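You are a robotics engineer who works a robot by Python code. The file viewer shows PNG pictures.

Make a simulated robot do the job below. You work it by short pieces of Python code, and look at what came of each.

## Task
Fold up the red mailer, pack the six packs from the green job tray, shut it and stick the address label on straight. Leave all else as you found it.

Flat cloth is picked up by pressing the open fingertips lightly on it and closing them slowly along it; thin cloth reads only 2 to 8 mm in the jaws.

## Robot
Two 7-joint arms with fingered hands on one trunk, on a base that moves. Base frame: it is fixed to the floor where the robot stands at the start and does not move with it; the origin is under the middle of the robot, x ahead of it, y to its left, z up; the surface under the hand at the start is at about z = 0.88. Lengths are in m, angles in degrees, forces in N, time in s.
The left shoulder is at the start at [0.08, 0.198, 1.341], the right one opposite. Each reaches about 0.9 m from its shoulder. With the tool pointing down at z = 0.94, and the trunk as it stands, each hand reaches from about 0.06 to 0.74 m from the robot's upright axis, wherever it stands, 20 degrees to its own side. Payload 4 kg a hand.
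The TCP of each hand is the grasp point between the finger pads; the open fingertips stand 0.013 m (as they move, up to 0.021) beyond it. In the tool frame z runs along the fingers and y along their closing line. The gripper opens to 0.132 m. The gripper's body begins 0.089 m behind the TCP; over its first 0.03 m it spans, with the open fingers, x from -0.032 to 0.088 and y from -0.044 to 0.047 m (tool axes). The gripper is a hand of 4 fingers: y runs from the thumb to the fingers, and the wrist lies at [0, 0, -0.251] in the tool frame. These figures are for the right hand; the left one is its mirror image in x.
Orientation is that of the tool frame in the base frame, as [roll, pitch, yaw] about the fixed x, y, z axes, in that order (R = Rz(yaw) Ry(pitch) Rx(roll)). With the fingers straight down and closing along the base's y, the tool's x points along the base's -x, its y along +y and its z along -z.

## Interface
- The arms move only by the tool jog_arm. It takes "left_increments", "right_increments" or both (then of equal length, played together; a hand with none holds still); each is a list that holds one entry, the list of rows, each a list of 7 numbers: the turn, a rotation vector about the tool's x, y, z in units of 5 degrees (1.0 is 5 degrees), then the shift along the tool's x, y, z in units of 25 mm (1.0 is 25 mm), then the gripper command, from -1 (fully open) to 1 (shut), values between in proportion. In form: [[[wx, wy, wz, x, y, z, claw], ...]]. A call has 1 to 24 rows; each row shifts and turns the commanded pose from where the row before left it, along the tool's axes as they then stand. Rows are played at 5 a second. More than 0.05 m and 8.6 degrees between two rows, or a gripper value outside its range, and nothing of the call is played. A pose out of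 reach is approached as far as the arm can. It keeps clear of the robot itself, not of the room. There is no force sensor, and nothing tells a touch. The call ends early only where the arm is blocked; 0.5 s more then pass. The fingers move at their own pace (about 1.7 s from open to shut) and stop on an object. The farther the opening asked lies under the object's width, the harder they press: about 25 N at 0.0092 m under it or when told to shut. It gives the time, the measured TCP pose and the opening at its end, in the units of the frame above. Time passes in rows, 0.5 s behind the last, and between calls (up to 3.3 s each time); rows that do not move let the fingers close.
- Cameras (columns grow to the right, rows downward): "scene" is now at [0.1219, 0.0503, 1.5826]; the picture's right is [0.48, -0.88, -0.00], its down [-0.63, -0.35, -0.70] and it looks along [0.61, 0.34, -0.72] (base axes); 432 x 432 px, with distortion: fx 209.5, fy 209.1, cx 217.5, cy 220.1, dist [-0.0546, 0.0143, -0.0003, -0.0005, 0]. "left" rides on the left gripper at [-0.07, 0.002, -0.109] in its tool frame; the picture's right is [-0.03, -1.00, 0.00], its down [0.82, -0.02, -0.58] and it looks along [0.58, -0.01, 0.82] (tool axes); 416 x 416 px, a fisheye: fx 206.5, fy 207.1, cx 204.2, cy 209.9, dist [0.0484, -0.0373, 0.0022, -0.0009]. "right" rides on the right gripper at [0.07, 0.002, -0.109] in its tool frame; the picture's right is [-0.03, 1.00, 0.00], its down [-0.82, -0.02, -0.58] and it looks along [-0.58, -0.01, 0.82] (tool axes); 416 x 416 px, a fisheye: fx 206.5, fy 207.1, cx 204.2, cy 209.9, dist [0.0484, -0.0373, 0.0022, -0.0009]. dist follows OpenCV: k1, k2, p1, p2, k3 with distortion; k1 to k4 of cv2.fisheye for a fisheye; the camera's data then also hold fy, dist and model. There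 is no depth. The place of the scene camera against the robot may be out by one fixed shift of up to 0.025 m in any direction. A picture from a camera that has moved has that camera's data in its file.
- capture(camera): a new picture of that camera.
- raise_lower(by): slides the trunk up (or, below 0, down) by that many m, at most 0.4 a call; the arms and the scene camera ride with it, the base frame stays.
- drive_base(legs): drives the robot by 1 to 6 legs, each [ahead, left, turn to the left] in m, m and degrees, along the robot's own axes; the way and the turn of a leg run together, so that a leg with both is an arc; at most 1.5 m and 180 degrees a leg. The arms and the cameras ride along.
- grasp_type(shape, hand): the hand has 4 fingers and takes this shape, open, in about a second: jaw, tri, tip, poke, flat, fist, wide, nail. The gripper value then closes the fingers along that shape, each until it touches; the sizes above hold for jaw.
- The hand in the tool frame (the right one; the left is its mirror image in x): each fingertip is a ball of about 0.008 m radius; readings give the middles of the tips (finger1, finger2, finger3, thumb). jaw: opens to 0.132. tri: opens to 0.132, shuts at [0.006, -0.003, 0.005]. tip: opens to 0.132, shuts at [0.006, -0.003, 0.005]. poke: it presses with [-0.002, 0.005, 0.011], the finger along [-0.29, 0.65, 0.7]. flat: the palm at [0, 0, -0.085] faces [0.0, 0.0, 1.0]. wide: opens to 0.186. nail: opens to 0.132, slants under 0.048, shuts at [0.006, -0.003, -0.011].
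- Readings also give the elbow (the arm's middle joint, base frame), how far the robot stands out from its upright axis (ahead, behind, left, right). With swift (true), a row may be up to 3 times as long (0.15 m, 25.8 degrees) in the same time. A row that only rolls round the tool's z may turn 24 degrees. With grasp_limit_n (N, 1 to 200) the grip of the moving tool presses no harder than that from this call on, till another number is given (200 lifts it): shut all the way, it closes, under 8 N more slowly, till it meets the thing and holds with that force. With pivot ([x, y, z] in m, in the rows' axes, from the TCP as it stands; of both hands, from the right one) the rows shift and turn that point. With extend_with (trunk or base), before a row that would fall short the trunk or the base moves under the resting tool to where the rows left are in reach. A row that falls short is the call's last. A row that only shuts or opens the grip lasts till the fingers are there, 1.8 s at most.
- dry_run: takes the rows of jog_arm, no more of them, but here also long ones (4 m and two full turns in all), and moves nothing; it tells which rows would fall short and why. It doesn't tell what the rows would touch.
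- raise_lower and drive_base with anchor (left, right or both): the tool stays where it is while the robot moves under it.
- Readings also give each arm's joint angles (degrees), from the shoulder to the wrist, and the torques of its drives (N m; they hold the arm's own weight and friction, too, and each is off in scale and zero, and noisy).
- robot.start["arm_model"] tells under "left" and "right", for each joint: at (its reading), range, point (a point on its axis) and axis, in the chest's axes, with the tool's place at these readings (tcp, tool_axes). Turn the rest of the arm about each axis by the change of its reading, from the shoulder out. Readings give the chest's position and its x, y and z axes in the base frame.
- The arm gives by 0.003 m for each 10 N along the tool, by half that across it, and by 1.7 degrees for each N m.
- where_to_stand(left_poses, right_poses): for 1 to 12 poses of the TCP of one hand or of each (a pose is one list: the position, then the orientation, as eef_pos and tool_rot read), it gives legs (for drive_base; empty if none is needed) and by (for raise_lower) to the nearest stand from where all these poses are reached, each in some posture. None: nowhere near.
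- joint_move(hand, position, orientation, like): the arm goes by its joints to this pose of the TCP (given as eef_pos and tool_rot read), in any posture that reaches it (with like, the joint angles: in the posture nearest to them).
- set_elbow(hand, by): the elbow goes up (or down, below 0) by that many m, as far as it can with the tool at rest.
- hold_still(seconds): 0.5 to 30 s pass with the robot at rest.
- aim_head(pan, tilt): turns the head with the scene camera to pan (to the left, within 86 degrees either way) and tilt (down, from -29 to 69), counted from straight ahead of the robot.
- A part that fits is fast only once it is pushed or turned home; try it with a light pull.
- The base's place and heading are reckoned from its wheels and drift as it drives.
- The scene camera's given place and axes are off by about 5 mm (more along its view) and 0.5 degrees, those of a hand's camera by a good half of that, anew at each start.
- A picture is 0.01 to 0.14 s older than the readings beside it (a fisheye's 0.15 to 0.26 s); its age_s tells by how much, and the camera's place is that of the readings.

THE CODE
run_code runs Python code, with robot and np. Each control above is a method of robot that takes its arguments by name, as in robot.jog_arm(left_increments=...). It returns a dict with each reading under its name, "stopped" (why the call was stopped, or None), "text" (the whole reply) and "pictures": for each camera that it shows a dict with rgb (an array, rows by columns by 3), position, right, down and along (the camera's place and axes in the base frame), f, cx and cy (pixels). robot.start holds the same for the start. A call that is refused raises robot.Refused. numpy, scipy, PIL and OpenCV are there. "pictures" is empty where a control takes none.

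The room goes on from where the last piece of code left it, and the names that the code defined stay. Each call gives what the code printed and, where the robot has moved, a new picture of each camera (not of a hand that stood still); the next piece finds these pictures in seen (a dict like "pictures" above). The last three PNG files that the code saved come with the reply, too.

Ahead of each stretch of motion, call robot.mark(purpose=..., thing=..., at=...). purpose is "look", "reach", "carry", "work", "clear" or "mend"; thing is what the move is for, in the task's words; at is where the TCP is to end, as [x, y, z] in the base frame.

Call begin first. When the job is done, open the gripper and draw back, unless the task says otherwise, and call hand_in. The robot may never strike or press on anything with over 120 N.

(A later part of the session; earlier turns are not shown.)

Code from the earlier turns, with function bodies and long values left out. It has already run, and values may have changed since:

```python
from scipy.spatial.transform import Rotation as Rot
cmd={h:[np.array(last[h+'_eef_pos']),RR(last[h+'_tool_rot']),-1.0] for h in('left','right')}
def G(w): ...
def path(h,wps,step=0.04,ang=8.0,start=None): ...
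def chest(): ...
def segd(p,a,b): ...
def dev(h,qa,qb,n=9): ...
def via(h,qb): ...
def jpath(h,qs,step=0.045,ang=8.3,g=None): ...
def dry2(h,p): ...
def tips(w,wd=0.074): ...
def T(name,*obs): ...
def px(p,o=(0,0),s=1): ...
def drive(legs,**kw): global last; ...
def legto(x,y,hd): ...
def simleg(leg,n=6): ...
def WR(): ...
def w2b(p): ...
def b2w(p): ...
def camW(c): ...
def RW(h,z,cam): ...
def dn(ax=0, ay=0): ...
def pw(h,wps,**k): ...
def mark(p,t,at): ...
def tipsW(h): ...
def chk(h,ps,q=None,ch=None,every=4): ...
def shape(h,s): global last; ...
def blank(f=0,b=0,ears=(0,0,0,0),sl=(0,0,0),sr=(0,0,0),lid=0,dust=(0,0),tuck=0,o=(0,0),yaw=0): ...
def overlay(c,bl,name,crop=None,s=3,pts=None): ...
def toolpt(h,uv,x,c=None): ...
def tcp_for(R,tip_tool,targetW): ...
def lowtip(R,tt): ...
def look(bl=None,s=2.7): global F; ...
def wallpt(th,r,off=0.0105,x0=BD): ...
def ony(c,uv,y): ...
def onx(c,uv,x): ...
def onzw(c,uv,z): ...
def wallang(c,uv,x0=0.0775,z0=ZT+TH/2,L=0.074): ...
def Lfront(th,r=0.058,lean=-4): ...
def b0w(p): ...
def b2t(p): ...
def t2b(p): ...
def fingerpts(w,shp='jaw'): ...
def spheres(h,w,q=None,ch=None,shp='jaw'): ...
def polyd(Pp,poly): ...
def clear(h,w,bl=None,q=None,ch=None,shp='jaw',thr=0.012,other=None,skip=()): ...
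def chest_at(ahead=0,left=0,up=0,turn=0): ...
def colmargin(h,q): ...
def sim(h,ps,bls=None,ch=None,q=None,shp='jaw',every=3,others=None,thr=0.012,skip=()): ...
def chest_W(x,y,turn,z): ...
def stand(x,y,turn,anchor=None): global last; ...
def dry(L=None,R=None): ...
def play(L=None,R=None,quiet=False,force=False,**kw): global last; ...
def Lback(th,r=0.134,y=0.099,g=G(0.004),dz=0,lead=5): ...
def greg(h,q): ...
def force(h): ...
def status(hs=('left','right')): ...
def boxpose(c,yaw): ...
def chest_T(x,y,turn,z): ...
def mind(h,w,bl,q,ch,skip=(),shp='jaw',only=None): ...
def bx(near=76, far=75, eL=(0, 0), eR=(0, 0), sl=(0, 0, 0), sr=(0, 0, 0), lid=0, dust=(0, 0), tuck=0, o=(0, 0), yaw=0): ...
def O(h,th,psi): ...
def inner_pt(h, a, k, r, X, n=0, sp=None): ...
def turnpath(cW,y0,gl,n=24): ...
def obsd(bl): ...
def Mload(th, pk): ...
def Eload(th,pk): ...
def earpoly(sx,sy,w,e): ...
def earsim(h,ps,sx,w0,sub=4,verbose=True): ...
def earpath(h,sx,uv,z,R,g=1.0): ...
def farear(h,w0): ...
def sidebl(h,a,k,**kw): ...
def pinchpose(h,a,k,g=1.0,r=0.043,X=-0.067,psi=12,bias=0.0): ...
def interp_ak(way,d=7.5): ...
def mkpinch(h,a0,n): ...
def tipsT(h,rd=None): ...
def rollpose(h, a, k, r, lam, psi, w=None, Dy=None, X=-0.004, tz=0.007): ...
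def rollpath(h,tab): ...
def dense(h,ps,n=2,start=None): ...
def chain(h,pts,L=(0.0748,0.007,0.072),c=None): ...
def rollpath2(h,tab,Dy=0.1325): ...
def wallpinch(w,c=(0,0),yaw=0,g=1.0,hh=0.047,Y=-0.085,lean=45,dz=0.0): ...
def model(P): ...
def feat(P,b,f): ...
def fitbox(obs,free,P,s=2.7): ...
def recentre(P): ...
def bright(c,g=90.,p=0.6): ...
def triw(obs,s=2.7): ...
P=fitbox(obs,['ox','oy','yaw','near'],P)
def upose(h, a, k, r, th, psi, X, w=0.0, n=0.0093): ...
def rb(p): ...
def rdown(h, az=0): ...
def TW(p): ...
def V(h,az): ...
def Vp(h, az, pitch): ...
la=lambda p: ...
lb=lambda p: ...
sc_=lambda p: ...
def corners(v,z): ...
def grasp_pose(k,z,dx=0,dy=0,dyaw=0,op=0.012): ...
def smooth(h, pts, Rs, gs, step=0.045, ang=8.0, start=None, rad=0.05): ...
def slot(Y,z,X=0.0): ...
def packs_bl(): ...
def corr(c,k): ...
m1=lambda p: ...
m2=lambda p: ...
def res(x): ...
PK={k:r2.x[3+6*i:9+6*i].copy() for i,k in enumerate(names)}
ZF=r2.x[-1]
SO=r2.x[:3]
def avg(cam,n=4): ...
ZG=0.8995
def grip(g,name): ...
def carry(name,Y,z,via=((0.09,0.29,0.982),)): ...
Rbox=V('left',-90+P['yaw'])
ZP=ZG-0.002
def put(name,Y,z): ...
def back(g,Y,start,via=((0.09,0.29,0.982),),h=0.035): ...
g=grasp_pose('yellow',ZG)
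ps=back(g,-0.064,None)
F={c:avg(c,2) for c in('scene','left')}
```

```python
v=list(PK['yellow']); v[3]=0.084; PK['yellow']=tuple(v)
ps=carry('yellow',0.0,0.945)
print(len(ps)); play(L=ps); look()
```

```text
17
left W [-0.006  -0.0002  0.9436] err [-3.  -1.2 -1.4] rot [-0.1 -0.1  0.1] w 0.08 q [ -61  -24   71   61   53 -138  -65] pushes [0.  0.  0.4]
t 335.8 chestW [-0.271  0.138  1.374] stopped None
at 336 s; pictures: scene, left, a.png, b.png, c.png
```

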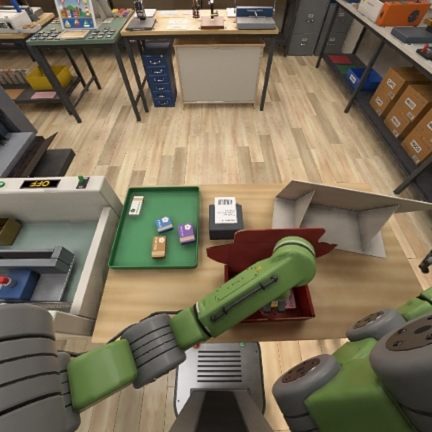

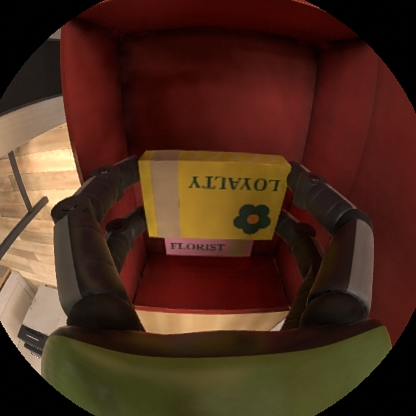

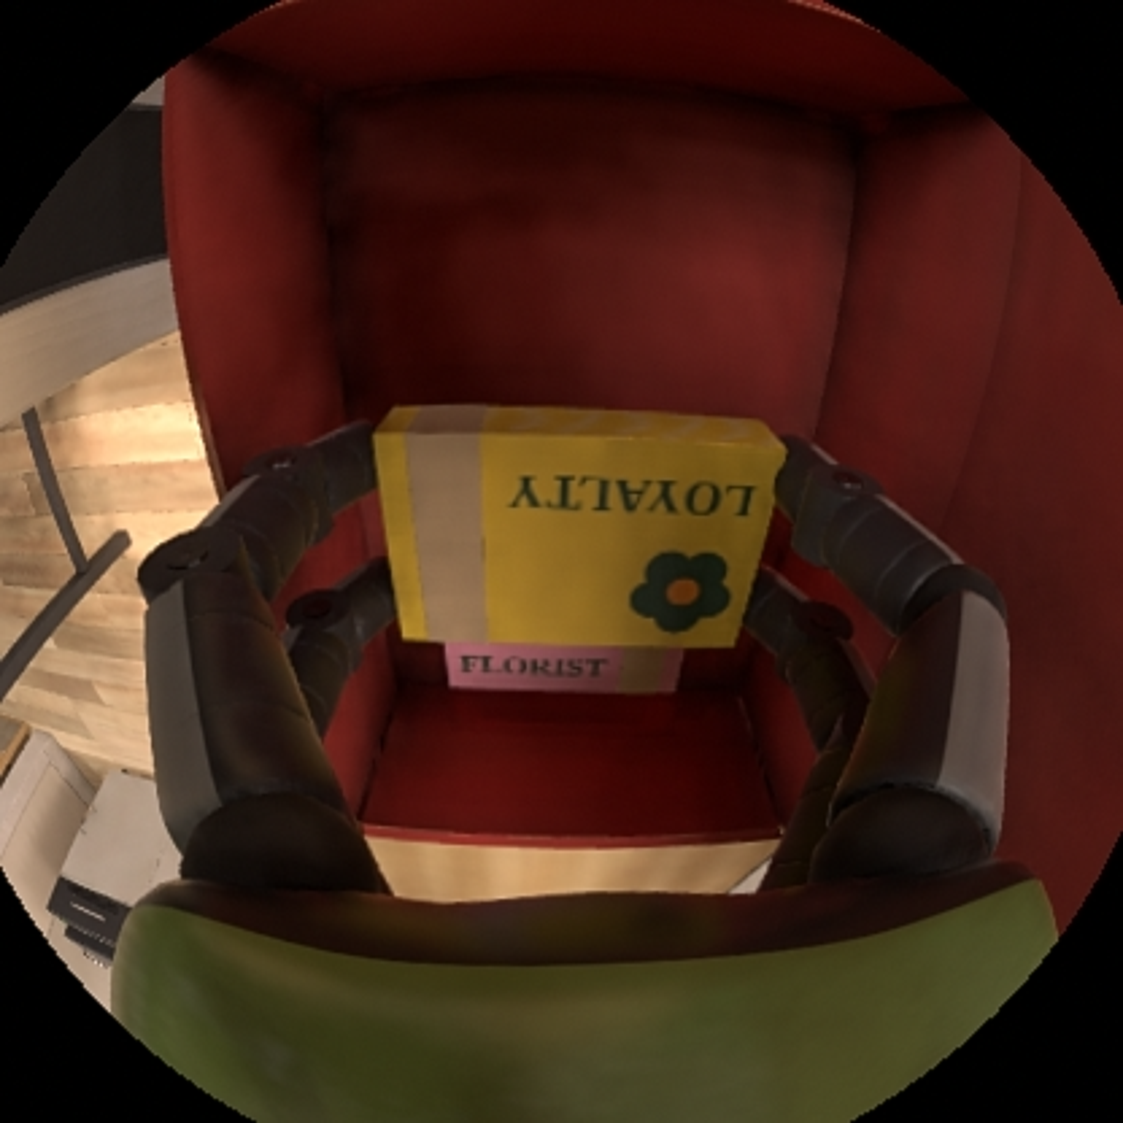

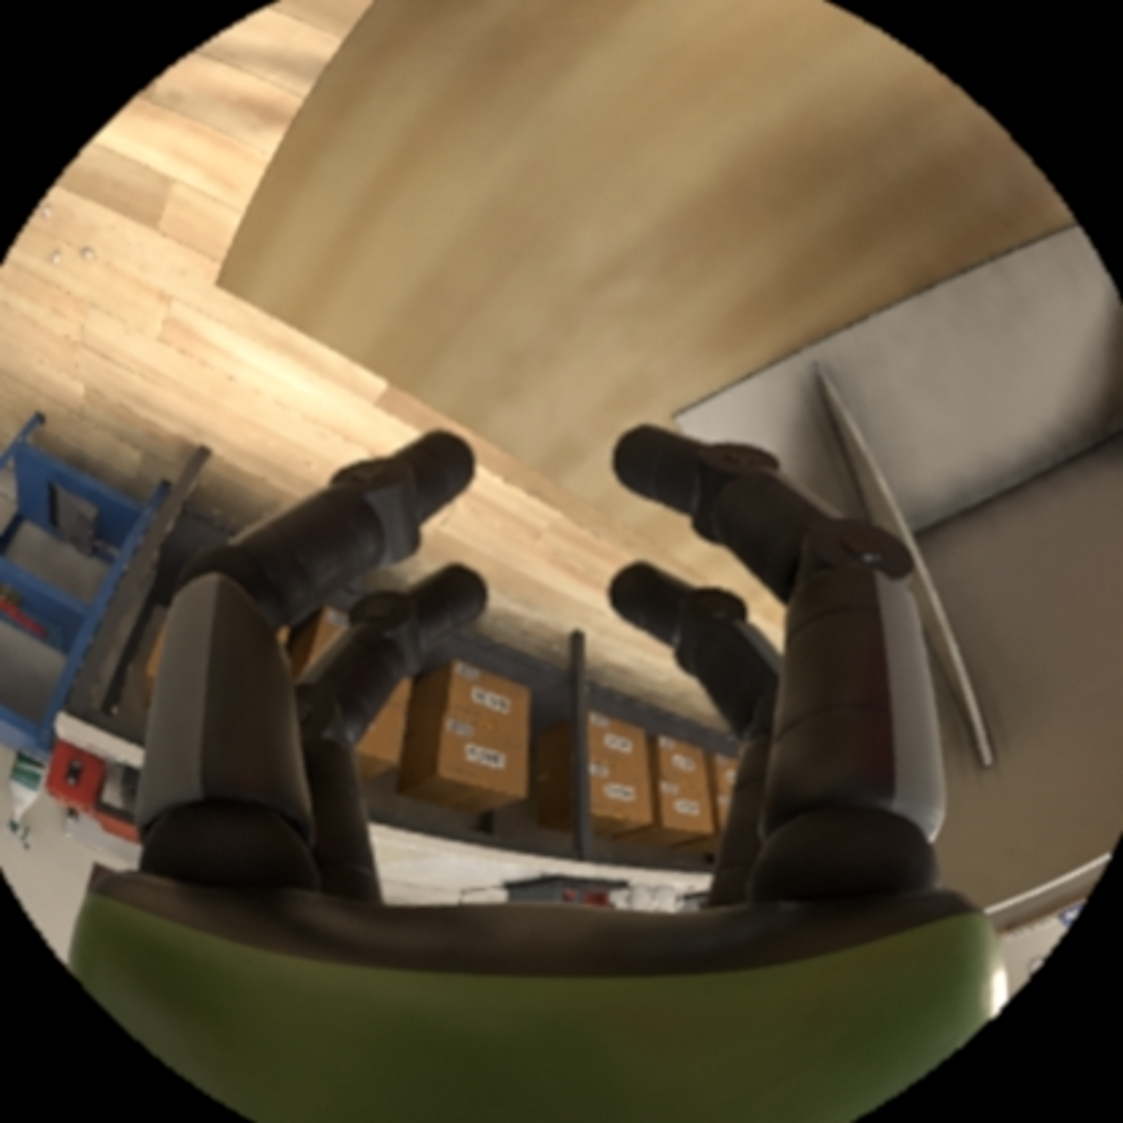

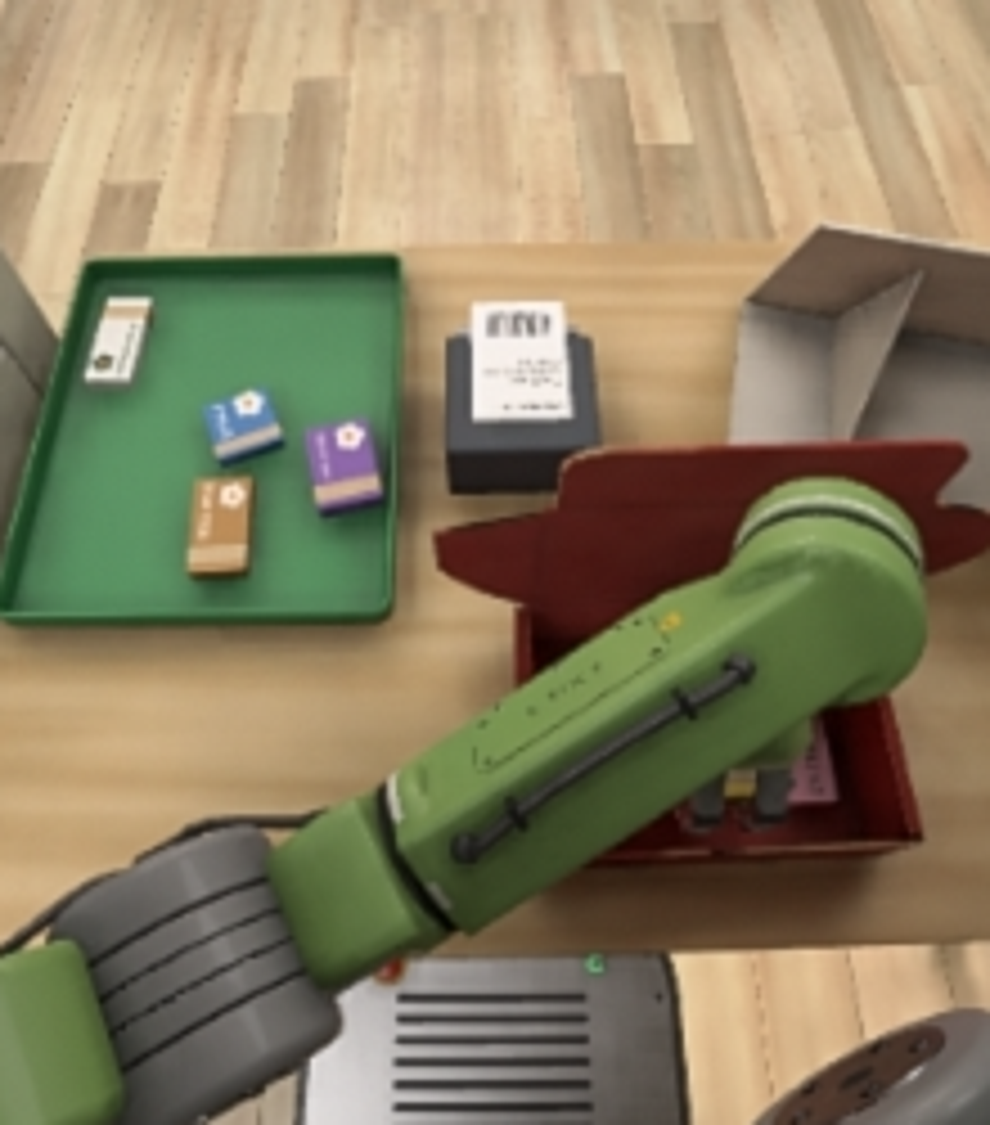

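```python
ps=put('yellow',0.0,ZP); play(L=ps)
g=grasp_pose('purple',ZG,dy=0.003,dyaw=-9,op=0.018)
mark('reach','purple pack',b2w(g[0]))
ps=back(g,0.0,cmd['left'],via=((0.09,0.275,0.982),)); print(len(ps)); play(L=ps)
F={c:avg(c,2) for c in('scene','left')}
overlay(F['left'],packs_bl(),'a.png',None,2.7); overlay(F['scene'],None,'c.png',(110,130,330,380),4.5)
```

```text
left W [-0.0049  0.0015  0.8969] err [-1.9  0.5 -0.6] rot [-0.1 -0.   0.1] w 0.0906 q [ -61  -21   62   62   46 -129  -72] pushes [-1.1  0.9 -1.2]
t 337.6 chestW [-0.27   0.138  1.374] stopped None
13
left W [0.2142 0.266  0.9326] err [-0.5  2.1 -1.9] rot [-0.   0.1 -0.3] w 0.0915 q [ -10  -13   60   60   51 -136 -115] pushes [-0.4  0.   0.9]
t 340.7 chestW [-0.271  0.138  1.381] stopped None
at 341 s; pictures: scene, left, a.png, c.png
```

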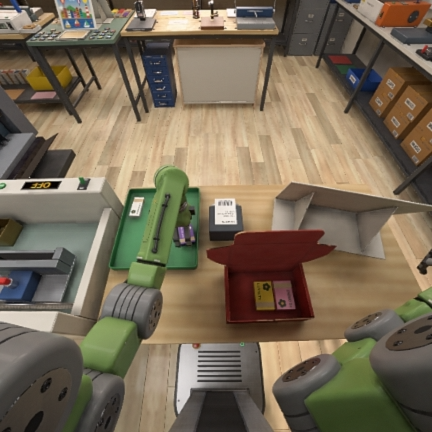

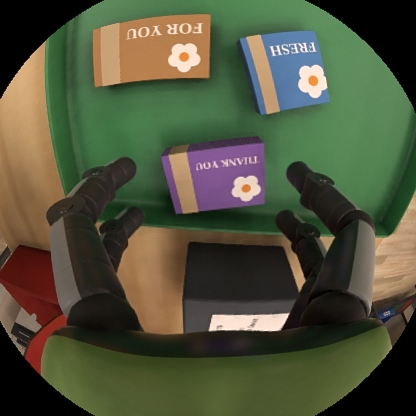

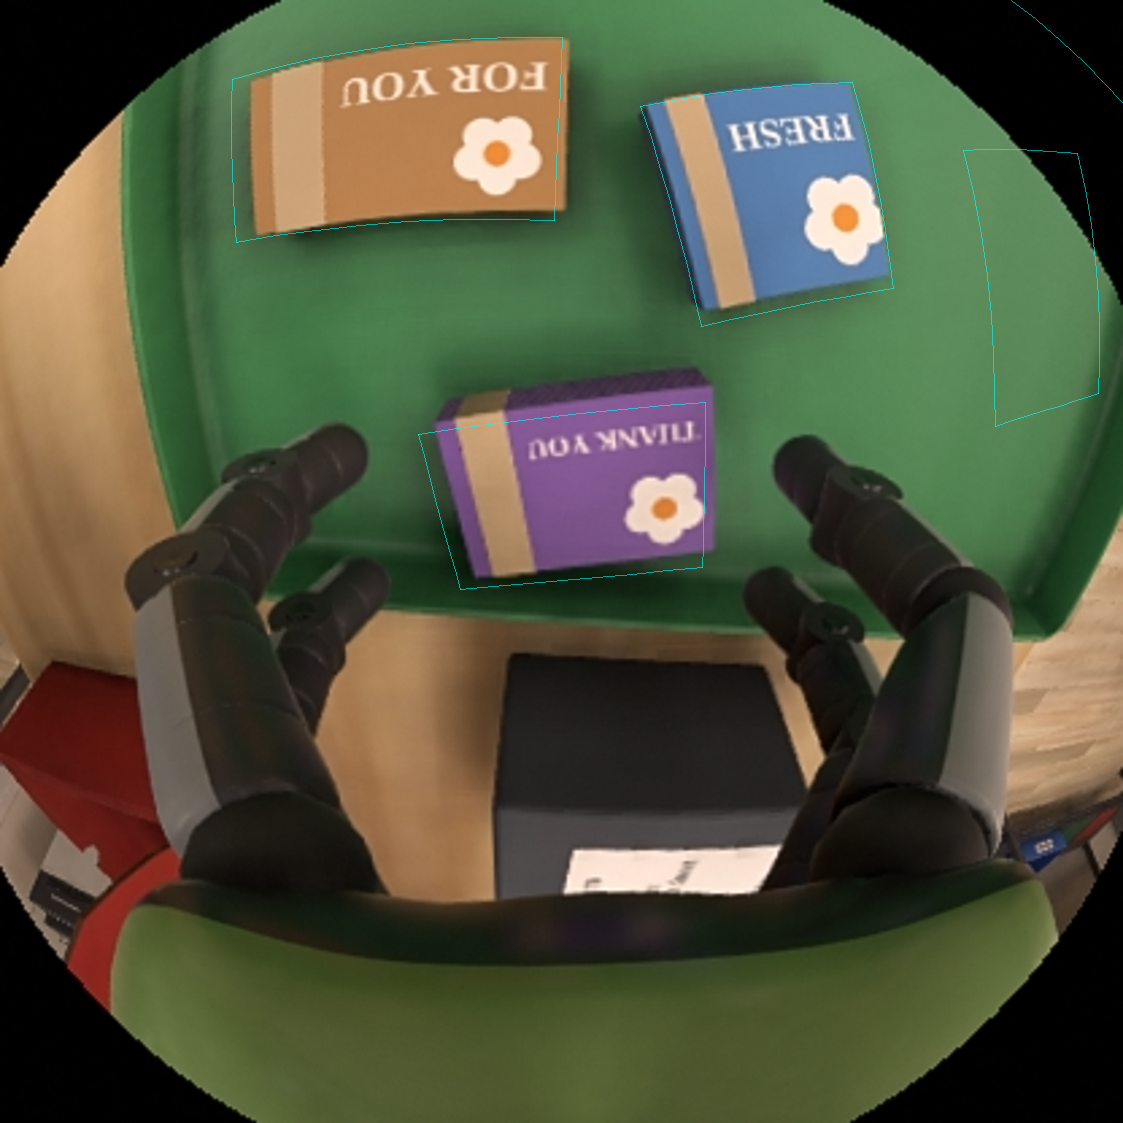

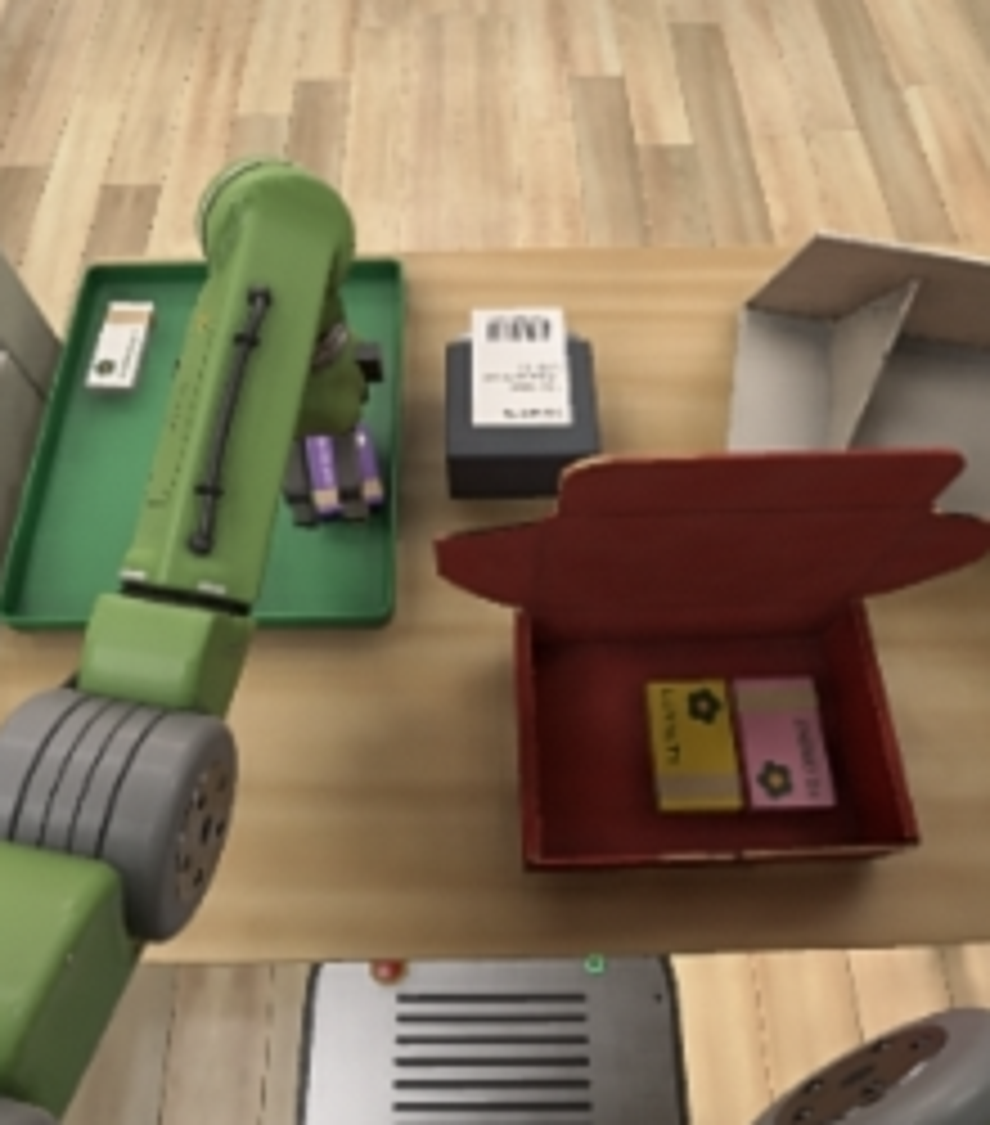

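```python
def remeas(k,pxs,c=None,s=2.7):
    c=c or F['left']; v=PK[k]
    Q=np.array([onzw(c,(u+0.5)/s-0.5,(w+0.5)/s-0.5,ZF+v[5]) for u,w in pxs])[:,:2]
    ce=Q.mean(0); a=(Q[1]-Q[0]+Q[2]-Q[3])/2; b=(Q[0]-Q[3]+Q[1]-Q[2])/2
    print(k,np.round(ce,4),'yaw',np.degrees(np.arctan2(a[1],a[0])).round(1),(np.degrees(np.arctan2(b[1],b[0]))-90).round(1),np.linalg.norm(a).round(4),np.linalg.norm(b).round(4),'was',v)
    return (ce[0],ce[1],np.degrees(np.arctan2(a[1],a[0])),np.linalg.norm(a),np.linalg.norm(b),v[5])
try:
    n1=remeas('purple',[(437,423),(713,385),(713,548),(475,577)])
    n2=remeas('brown',[(251,81),(567,39),(565,209),(255,234)])
    n3=remeas('blue',[(648,104),(853,84),(888,273),(705,309)])
except Exception as e: print(e)
```

```text
onzw() takes 3 positional arguments but 4 were given
at 341 s; pictures: none, as the robot has not moved
```

```python
def remeas(k,pxs,c=None,s=2.7):
    c=c or F['left']; v=PK[k]
    Q=np.array([onzw(c,((u+0.5)/s-0.5,(w+0.5)/s-0.5),ZF+v[5]) for u,w in pxs]).reshape(4,3)[:,:2]
    ce=Q.mean(0); a=(Q[1]-Q[0]+Q[2]-Q[3])/2; b=(Q[0]-Q[3]+Q[1]-Q[2])/2
    print(k,np.round(ce,4),'yaw',np.degrees(np.arctan2(a[1],a[0])).round(1),(np.degrees(np.arctan2(b[1],b[0]))-90).round(1),np.linalg.norm(a).round(4),np.linalg.norm(b).round(4),'was',v)
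    return (ce[0],ce[1],np.degrees(np.arctan2(a[1],a[0])),np.linalg.norm(a),np.linalg.norm(b),v[5])
n1=remeas('purple',[(437,423),(713,385),(713,548),(475,577)])
n2=remeas('brown',[(251,81),(567,39),(565,209),(255,234)])
n3=remeas('blue',[(648,104),(853,84),(888,273),(705,309)])
print(np.round(tipsW('left'),4))
for uv in [(300,604),(560,612),(800,625)]: print(onzw(F['left'],(uv[0]/2.7,uv[1]/2.7),0.91))
```

```text
purple [0.2178 0.2661] yaw 15.0 13.7 0.0717 0.05 was [ 0.21474243  0.26083964 13.11748899  0.07469071  0.05200771  0.01948336]
brown [0.1644 0.3548] yaw 4.9 4.6 0.077 0.0425 was [0.1606018  0.35423539 3.71560769 0.08108318 0.04581445 0.01584223]
blue [0.2556 0.3521] yaw 23.5 23.1 0.0531 0.0522 was [ 0.25570346  0.3498961  23.76904887  0.05536867  0.0565988   0.01371827]
[[0.1592 0.2807 0.9274]
 [0.1615 0.2448 0.928 ]
 [0.2696 0.2521 0.9267]
 [0.2673 0.2885 0.9277]]
[0.13210158 0.21873029 0.91      ]
[0.21593572 0.22621231 0.91      ]
[0.29507777 0.22861338 0.91      ]
at 341 s; pictures: none, as the robot has not moved
```

```python
PK['purple']=n1; PK['brown']=(0.1635,0.3545,4.5,0.078,0.044,0.016); PK['blue']=(0.2556,0.3515,23.4,0.054,0.054,0.014)
g=grasp_pose('purple',ZG,dy=0.0005,dyaw=-9,op=0.021)
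grip(g,'purple')
F={c:avg(c,2) for c in('scene','left')}
overlay(F['left'],None,'a.png',None,2.0);
```

```text
left W [0.2176 0.2675 0.8999] err [-0.3  0.9  0.4] rot [ 0.1 -0.1  0.2] w 0.0649 q [ -10  -11   54   60   46 -129 -118] pushes [-0.6 -0.   0.2]
t 343.7 chestW [-0.271  0.138  1.381] stopped None
[[0.1757 0.2809 0.8949]
 [0.1763 0.2448 0.8947]
 [0.2619 0.254  0.8953]
 [0.2545 0.2903 0.895 ]]
at 344 s; pictures: scene, left, a.png
```

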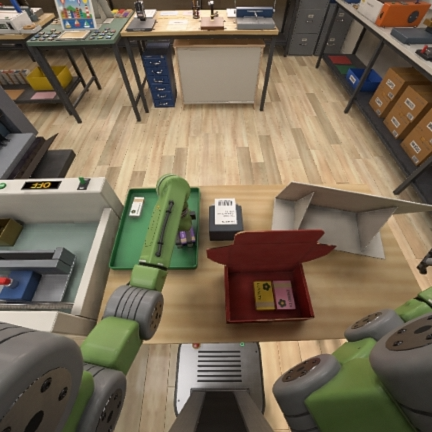

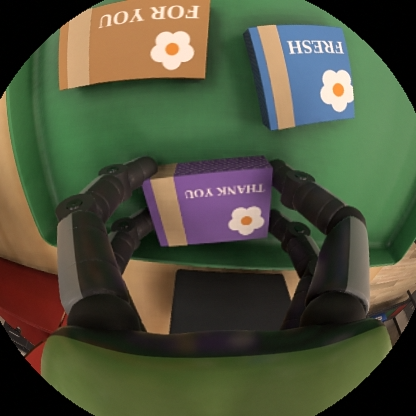

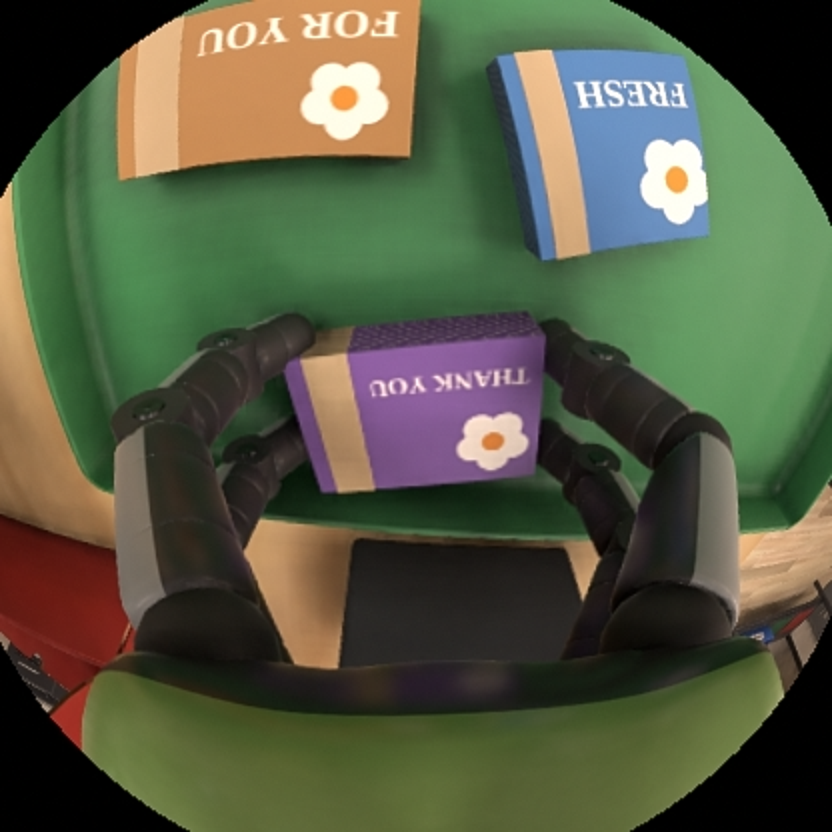

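```python
n=remeas('purple',[(285,362),(545,333),(537,474),(323,492)],s=2.0)
remeas('blue',[(497,57),(686,55),(710,235),(541,259)],s=2.0)
Q=corners(n,0.9); print(np.round(Q,4))
overlay(F['left'],None,'a.png',(100,120,320,280),5.0,pts=tipsW('left'));
```

```text
purple [0.2176 0.2631] yaw 15.4 14.6 0.0746 0.0526 was (np.float64(0.21784933296857165), np.float64(0.26606597211867256), np.float64(14.988535407352325), np.float64(0.07170267142409804), np.float64(0.05001108104620502), np.float64(0.019483357219171726))
blue [0.2557 0.3529] yaw 23.7 23.5 0.055 0.0543 was (0.2556, 0.3515, 23.4, 0.054, 0.054, 0.014)
[[0.2466 0.2983 0.9   ]
 [0.2605 0.2476 0.9   ]
 [0.1885 0.2279 0.9   ]
 [0.1746 0.2786 0.9   ]]
at 344 s; pictures: a.png
```

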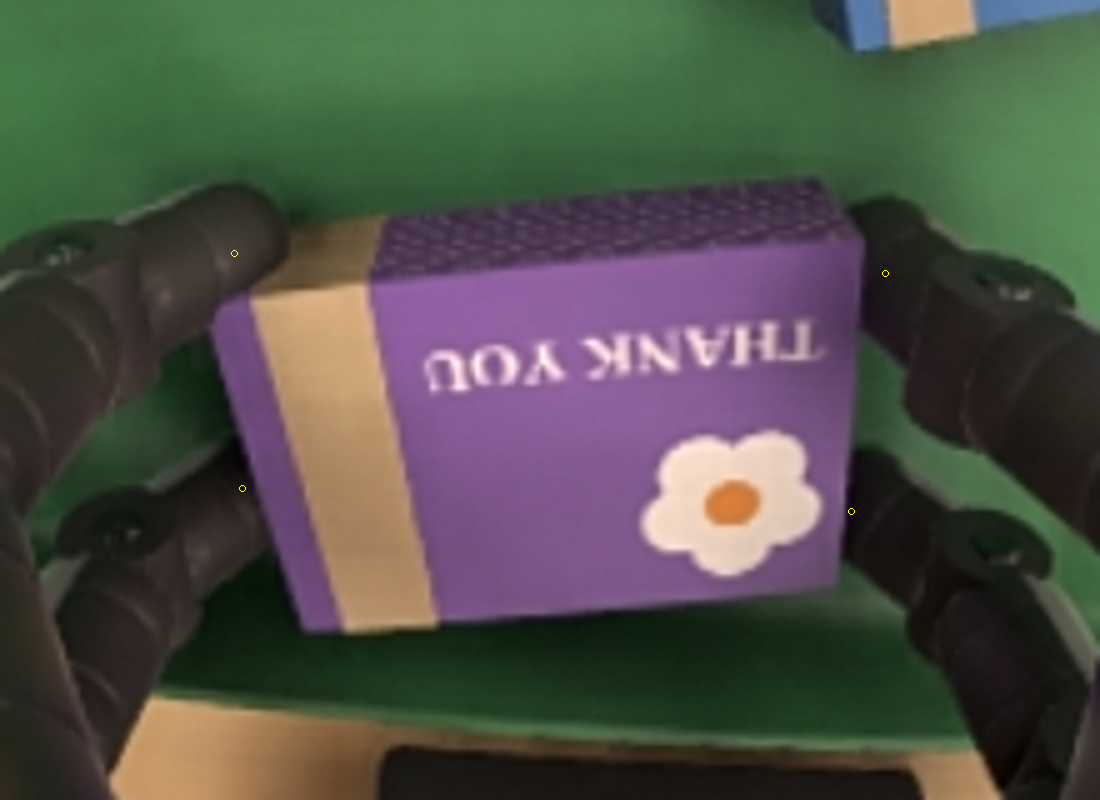

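```python
mark('carry','purple pack',slot(0.064,ZP))
pg=b2w(cmd['left'][0])
play(L=pw('left',[(pg+[0,0.002,0.012],None,None,{'n':1}),(pg+[-0.004,0.004,0.04],None,None,{'n':1})]))
F={c:avg(c,2) for c in('scene','left')}
overlay(F['left'],None,'a.png',(100,120,320,280),5.0,pts=tipsW('left'));print(np.round(tipsW('left'),4))
```

```text
left W [0.2132 0.2706 0.9381] err [-0.7  0.1 -1.4] rot [ 0.1 -0.1  0.2] w 0.0645 q [  -9  -14   62   60   52 -137 -113] pushes [-0.3  0.1  1.3]
t 344.8 chestW [-0.271  0.138  1.381] stopped None
[[0.1713 0.2841 0.9331]
 [0.1719 0.248  0.9329]
 [0.2575 0.2572 0.9335]
 [0.2488 0.2937 0.9323]]
at 345 s; pictures: scene, left, a.png
```

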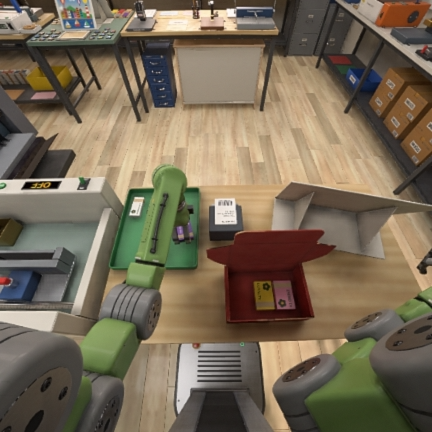

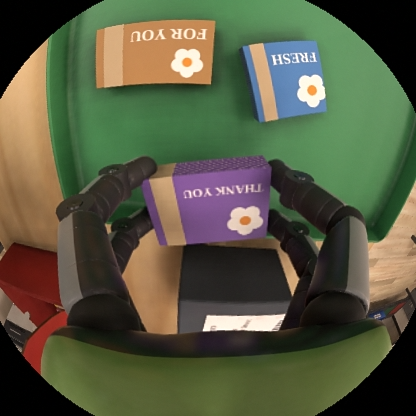

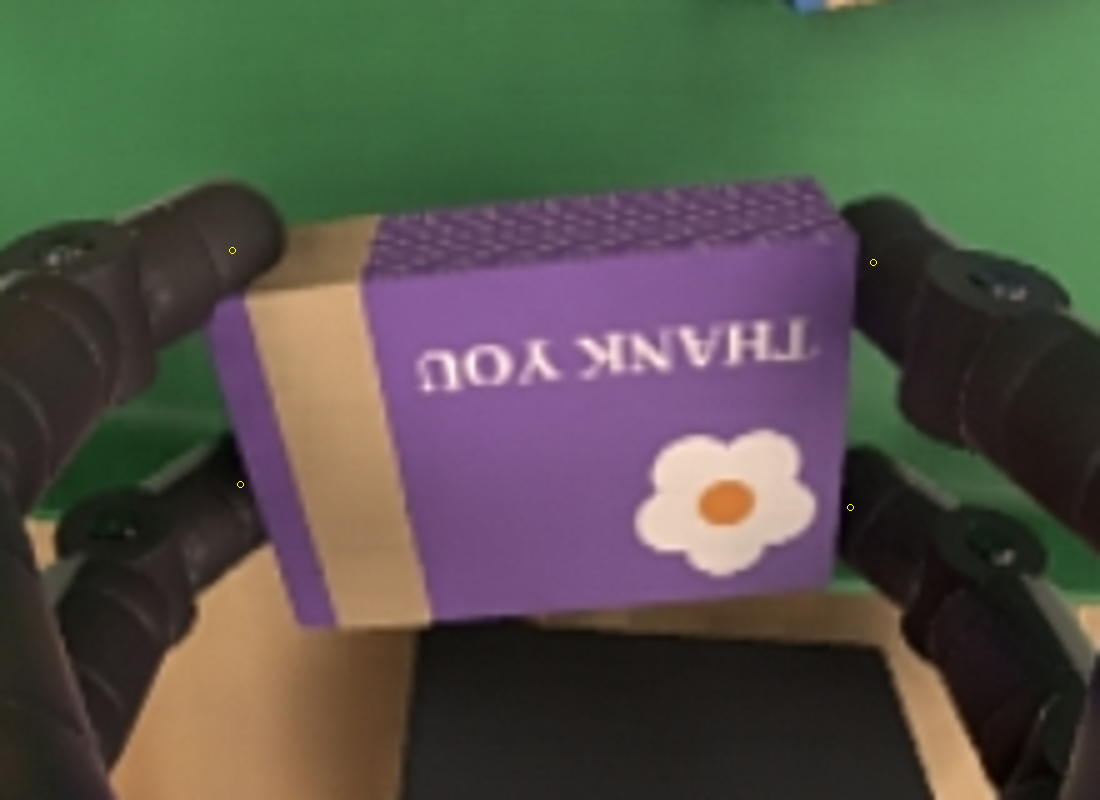

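```python
Rbox0=V('left',-90+P['yaw']); Rbox=V('left',-90+P['yaw']-7.5)
Yp=0.069
ps=smooth('left',[(0.17,0.278,0.975),(0.09,0.275,0.985),slot(0.235,0.985,-0.004),slot(Yp,0.985,0.0),slot(Yp,0.935,0.001)],[None,None,None,Rbox,None],[None]*5,rad=0.04)
print(len(ps)); play(L=ps)
F={c:avg(c,2) for c in('scene','left')}
overlay(F['left'],None,'a.png',None,2.4); print(np.round(tipsW('left'),4))
```

```text
10
left W [-0.0025  0.069   0.9347] err [ 0.9 -1.  -0.3] rot [ 0.2 -0.1  0.2] w 0.0644 q [ -55  -39   76   70   51 -136  -80] pushes [ 0.9 -0.6  0.1]
t 347.4 chestW [-0.272  0.138  1.375] stopped None
[[-0.0406  0.0911  0.9297]
 [-0.0477  0.0556  0.9295]
 [ 0.0379  0.0464  0.9301]
 [ 0.0372  0.084   0.9289]]
at 347 s; pictures: scene, left, a.png
```

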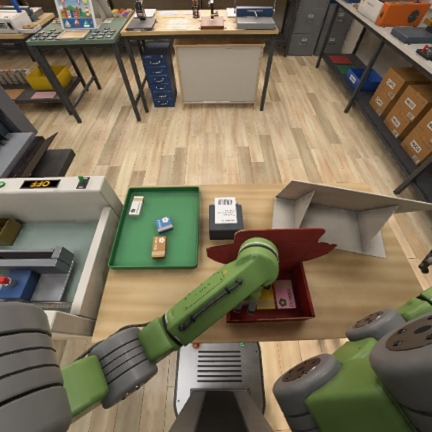

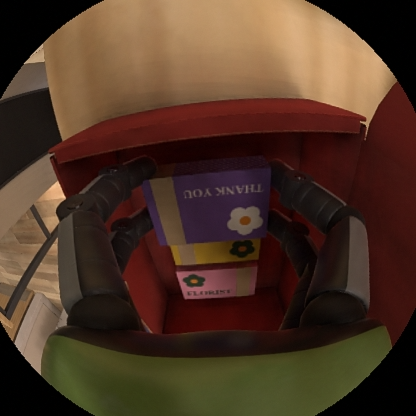

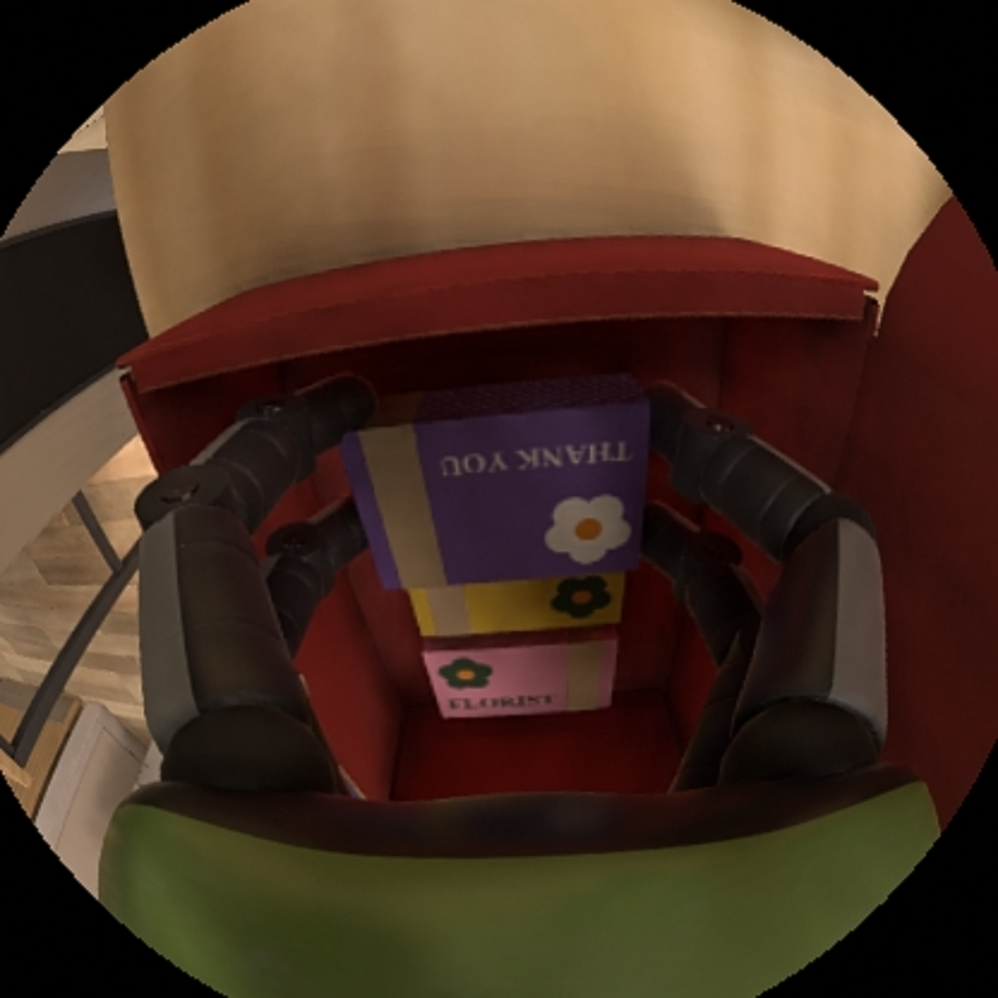

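```python
ps=pw('left',[(slot(Yp,0.915,0.001),Rbox,1.0,{'n':1}),(slot(Yp,0.898,0.001),Rbox,1.0,{'n':2})])
ps+=path('left',[(None,None,G(0.086),{'n':1})],start=ps[-1]); play(L=ps)
def tiltX(R,a): return WR()*Rot.from_euler('x',a,degrees=True)*WR().inv()*R
g=grasp_pose('white',ZG+0.001,dx=-0.003,op=0.014); g[1]=tiltX(g[1],6)
pg=b2w(g[0]); mark('reach','white pack',pg)
ps=smooth('left',[slot(Yp,0.99,0.001),slot(0.235,0.985,-0.004),(0.09,0.30,0.985),pg+[-0.01,-0.025,0.075],pg+[0,-0.008,0.042]],[Rbox,Rbox,None,g[1],None],[None,None,None,g[2],None],rad=0.04)
print(len(ps)); play(L=ps)
F={c:avg(c,2) for c in('scene','left')}
overlay(F['left'],packs_bl(),'a.png',None,2.7); overlay(F['scene'],None,'c.png',(80,130,330,380),4.2);
```

```text
left W [-0.0047  0.0682  0.8962] err [-1.3 -1.8 -1.8] rot [ 0.1 -0.2  0.2] w 0.0887 q [ -55  -36   67   71   46 -129  -85] pushes [-0.4  0.4 -0.1]
t 349.7 chestW [-0.271  0.138  1.375] stopped None
15
left W [0.3403 0.4672 0.9415] err [ 0.8  1.  -1. ] rot [ 0.   0.1 -0. ] w 0.0989 q [  11   25   35   40   37 -124 -151] pushes [-0.9 -0.4  1.2]
t 353.8 chestW [-0.27   0.138  1.374] stopped None
at 354 s; pictures: scene, left, a.png, c.png
```

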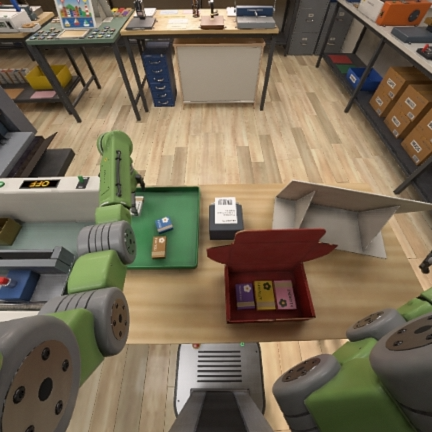

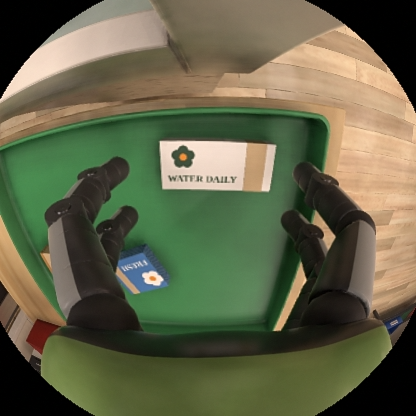

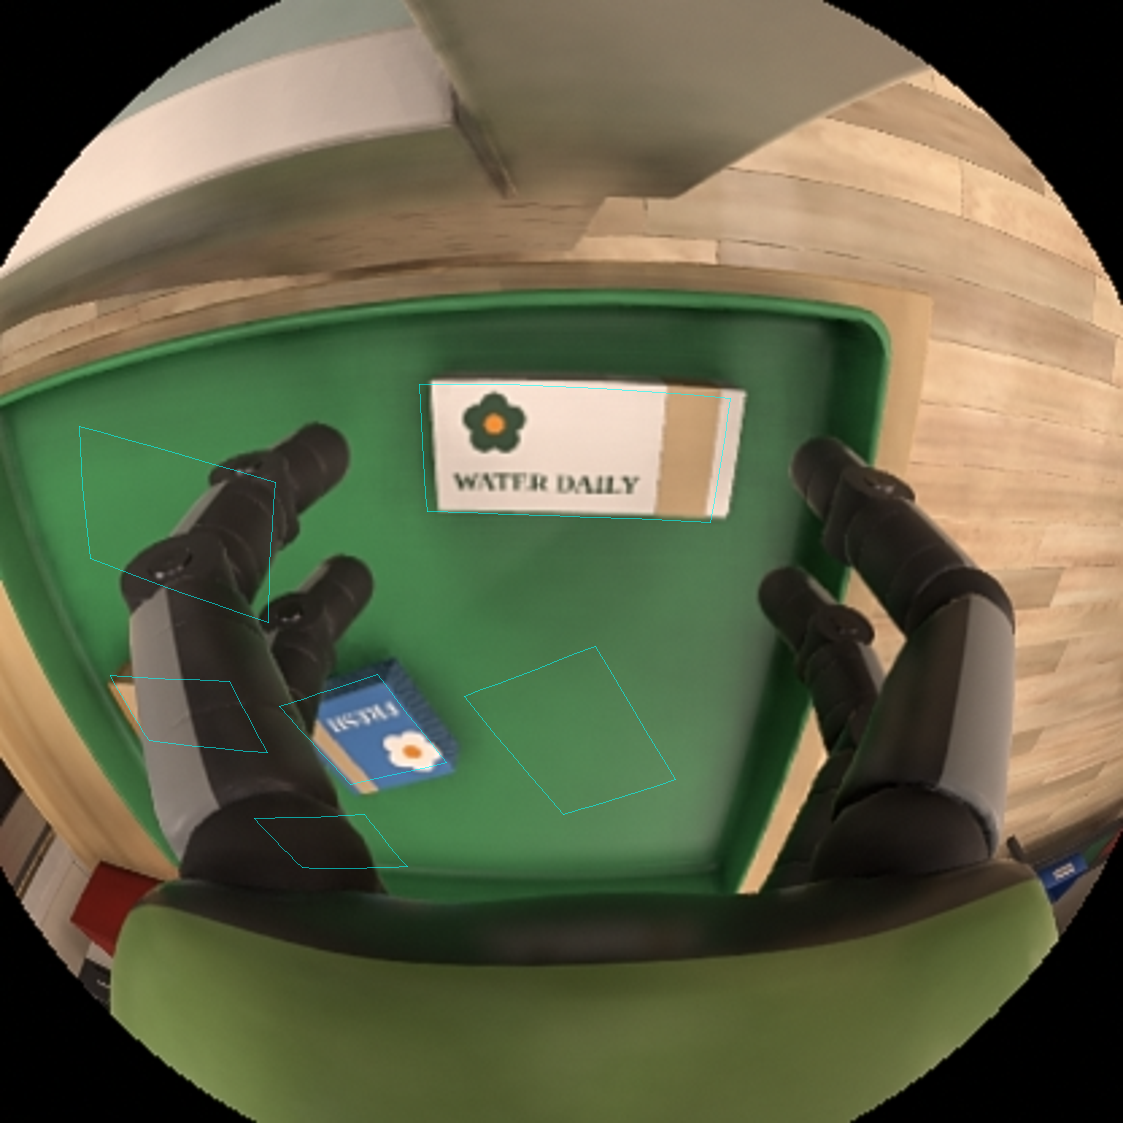

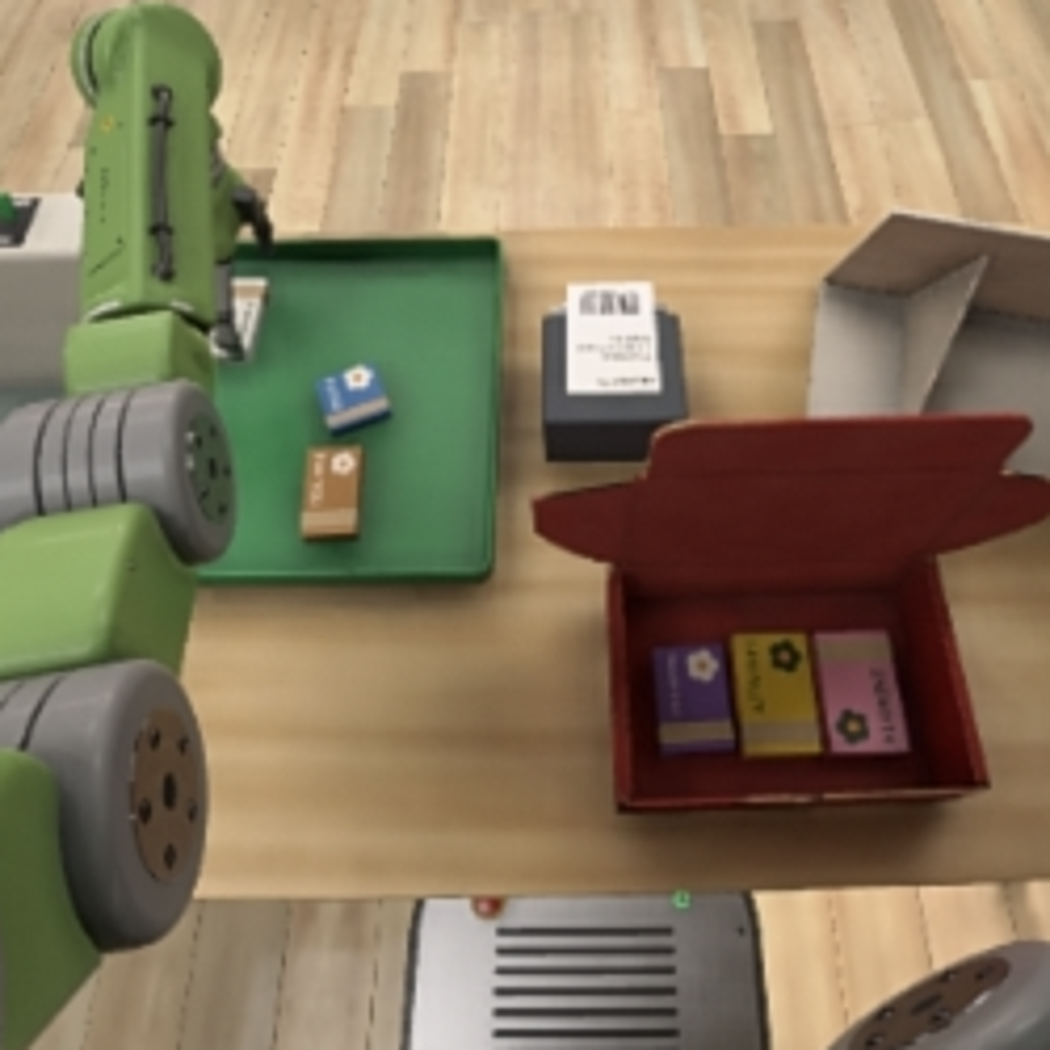

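```python
n=remeas('white',[(431,381),(745,391),(726,516),(438,510)])
c=F['left']; cw=camW(c); print(cw['position'])
for uv,z in [((880,350),0.91),((850,540),0.91),((830,340),ZF),((800,500),ZF),((600,305),0.91),((455,125),0.92),((300,160),0.92),((410,5),1.02),((925,62),1.02),((515,195),0.6),((680,195),0.6)]:
    print(uv,np.round(onzw(c,(uv[0]/2.7,uv[1]/2.7),z),4))
```

```text
white [0.3465 0.4757] yaw -0.6 -1.2 0.0891 0.0397 was [ 0.34247697  0.47426809 -1.76439443  0.08815469  0.03952818  0.01625497]
[0.338423   0.52563983 1.055515  ]
(880, 350) [0.4283 0.5124 0.91  ]
(850, 540) [0.4315 0.4524 0.91  ]
(830, 340) [0.4245 0.5108 0.8847]
(800, 500) [0.4232 0.4548 0.8847]
(600, 305) [0.3486 0.5171 0.91  ]
(455, 125) [0.3147 0.5617 0.92  ]
(300, 160) [0.2764 0.5583 0.92  ]
(410, 5) [0.3292 0.5445 1.02  ]
(925, 62) [0.3634 0.5451 1.02  ]
(515, 195) [0.3043 0.5861 0.6   ]
(680, 195) [0.4301 0.5907 0.6   ]
at 354 s; pictures: none, as the robot has not moved
```

```python
PK['white']=(0.3462,0.4757,-1.0,0.087,0.039,0.016)
g=grasp_pose('white',ZG+0.0008,dx=-0.0005,dy=-0.001,op=0.015); g[1]=tiltX(g[1],7)
pg=b2w(g[0])
ps=path('left',[(w2b(pg+[0,-0.002,0.016]),g[1],g[2],{'n':2}),(g[0],g[1],None,{'n':1}),(None,None,None,{'n':1}),(None,None,1.0,{'n':1})])
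play(L=ps,grasp_limit_n=12); print(np.round(tipsW('left'),4))
F={c:avg(c,2) for c in('scene','left')}
overlay(F['left'],None,'a.png',(100,120,320,280),5.0,pts=tipsW('left'));
```

```text
left W [0.3477 0.4725 0.901 ] err [ 2.  -2.2  0.7] rot [-0.1 -0.2 -0.2] w 0.0897 q [  11   29   27   38   30 -113 -156] pushes [ 1.3  0.9 -2.3]
t 355.9 chestW [-0.272  0.139  1.374] stopped None
[[0.2962 0.4912 0.8961]
 [0.2954 0.4561 0.8941]
 [0.3994 0.4546 0.8942]
 [0.4042 0.4911 0.8989]]
at 356 s; pictures: scene, left, a.png
```

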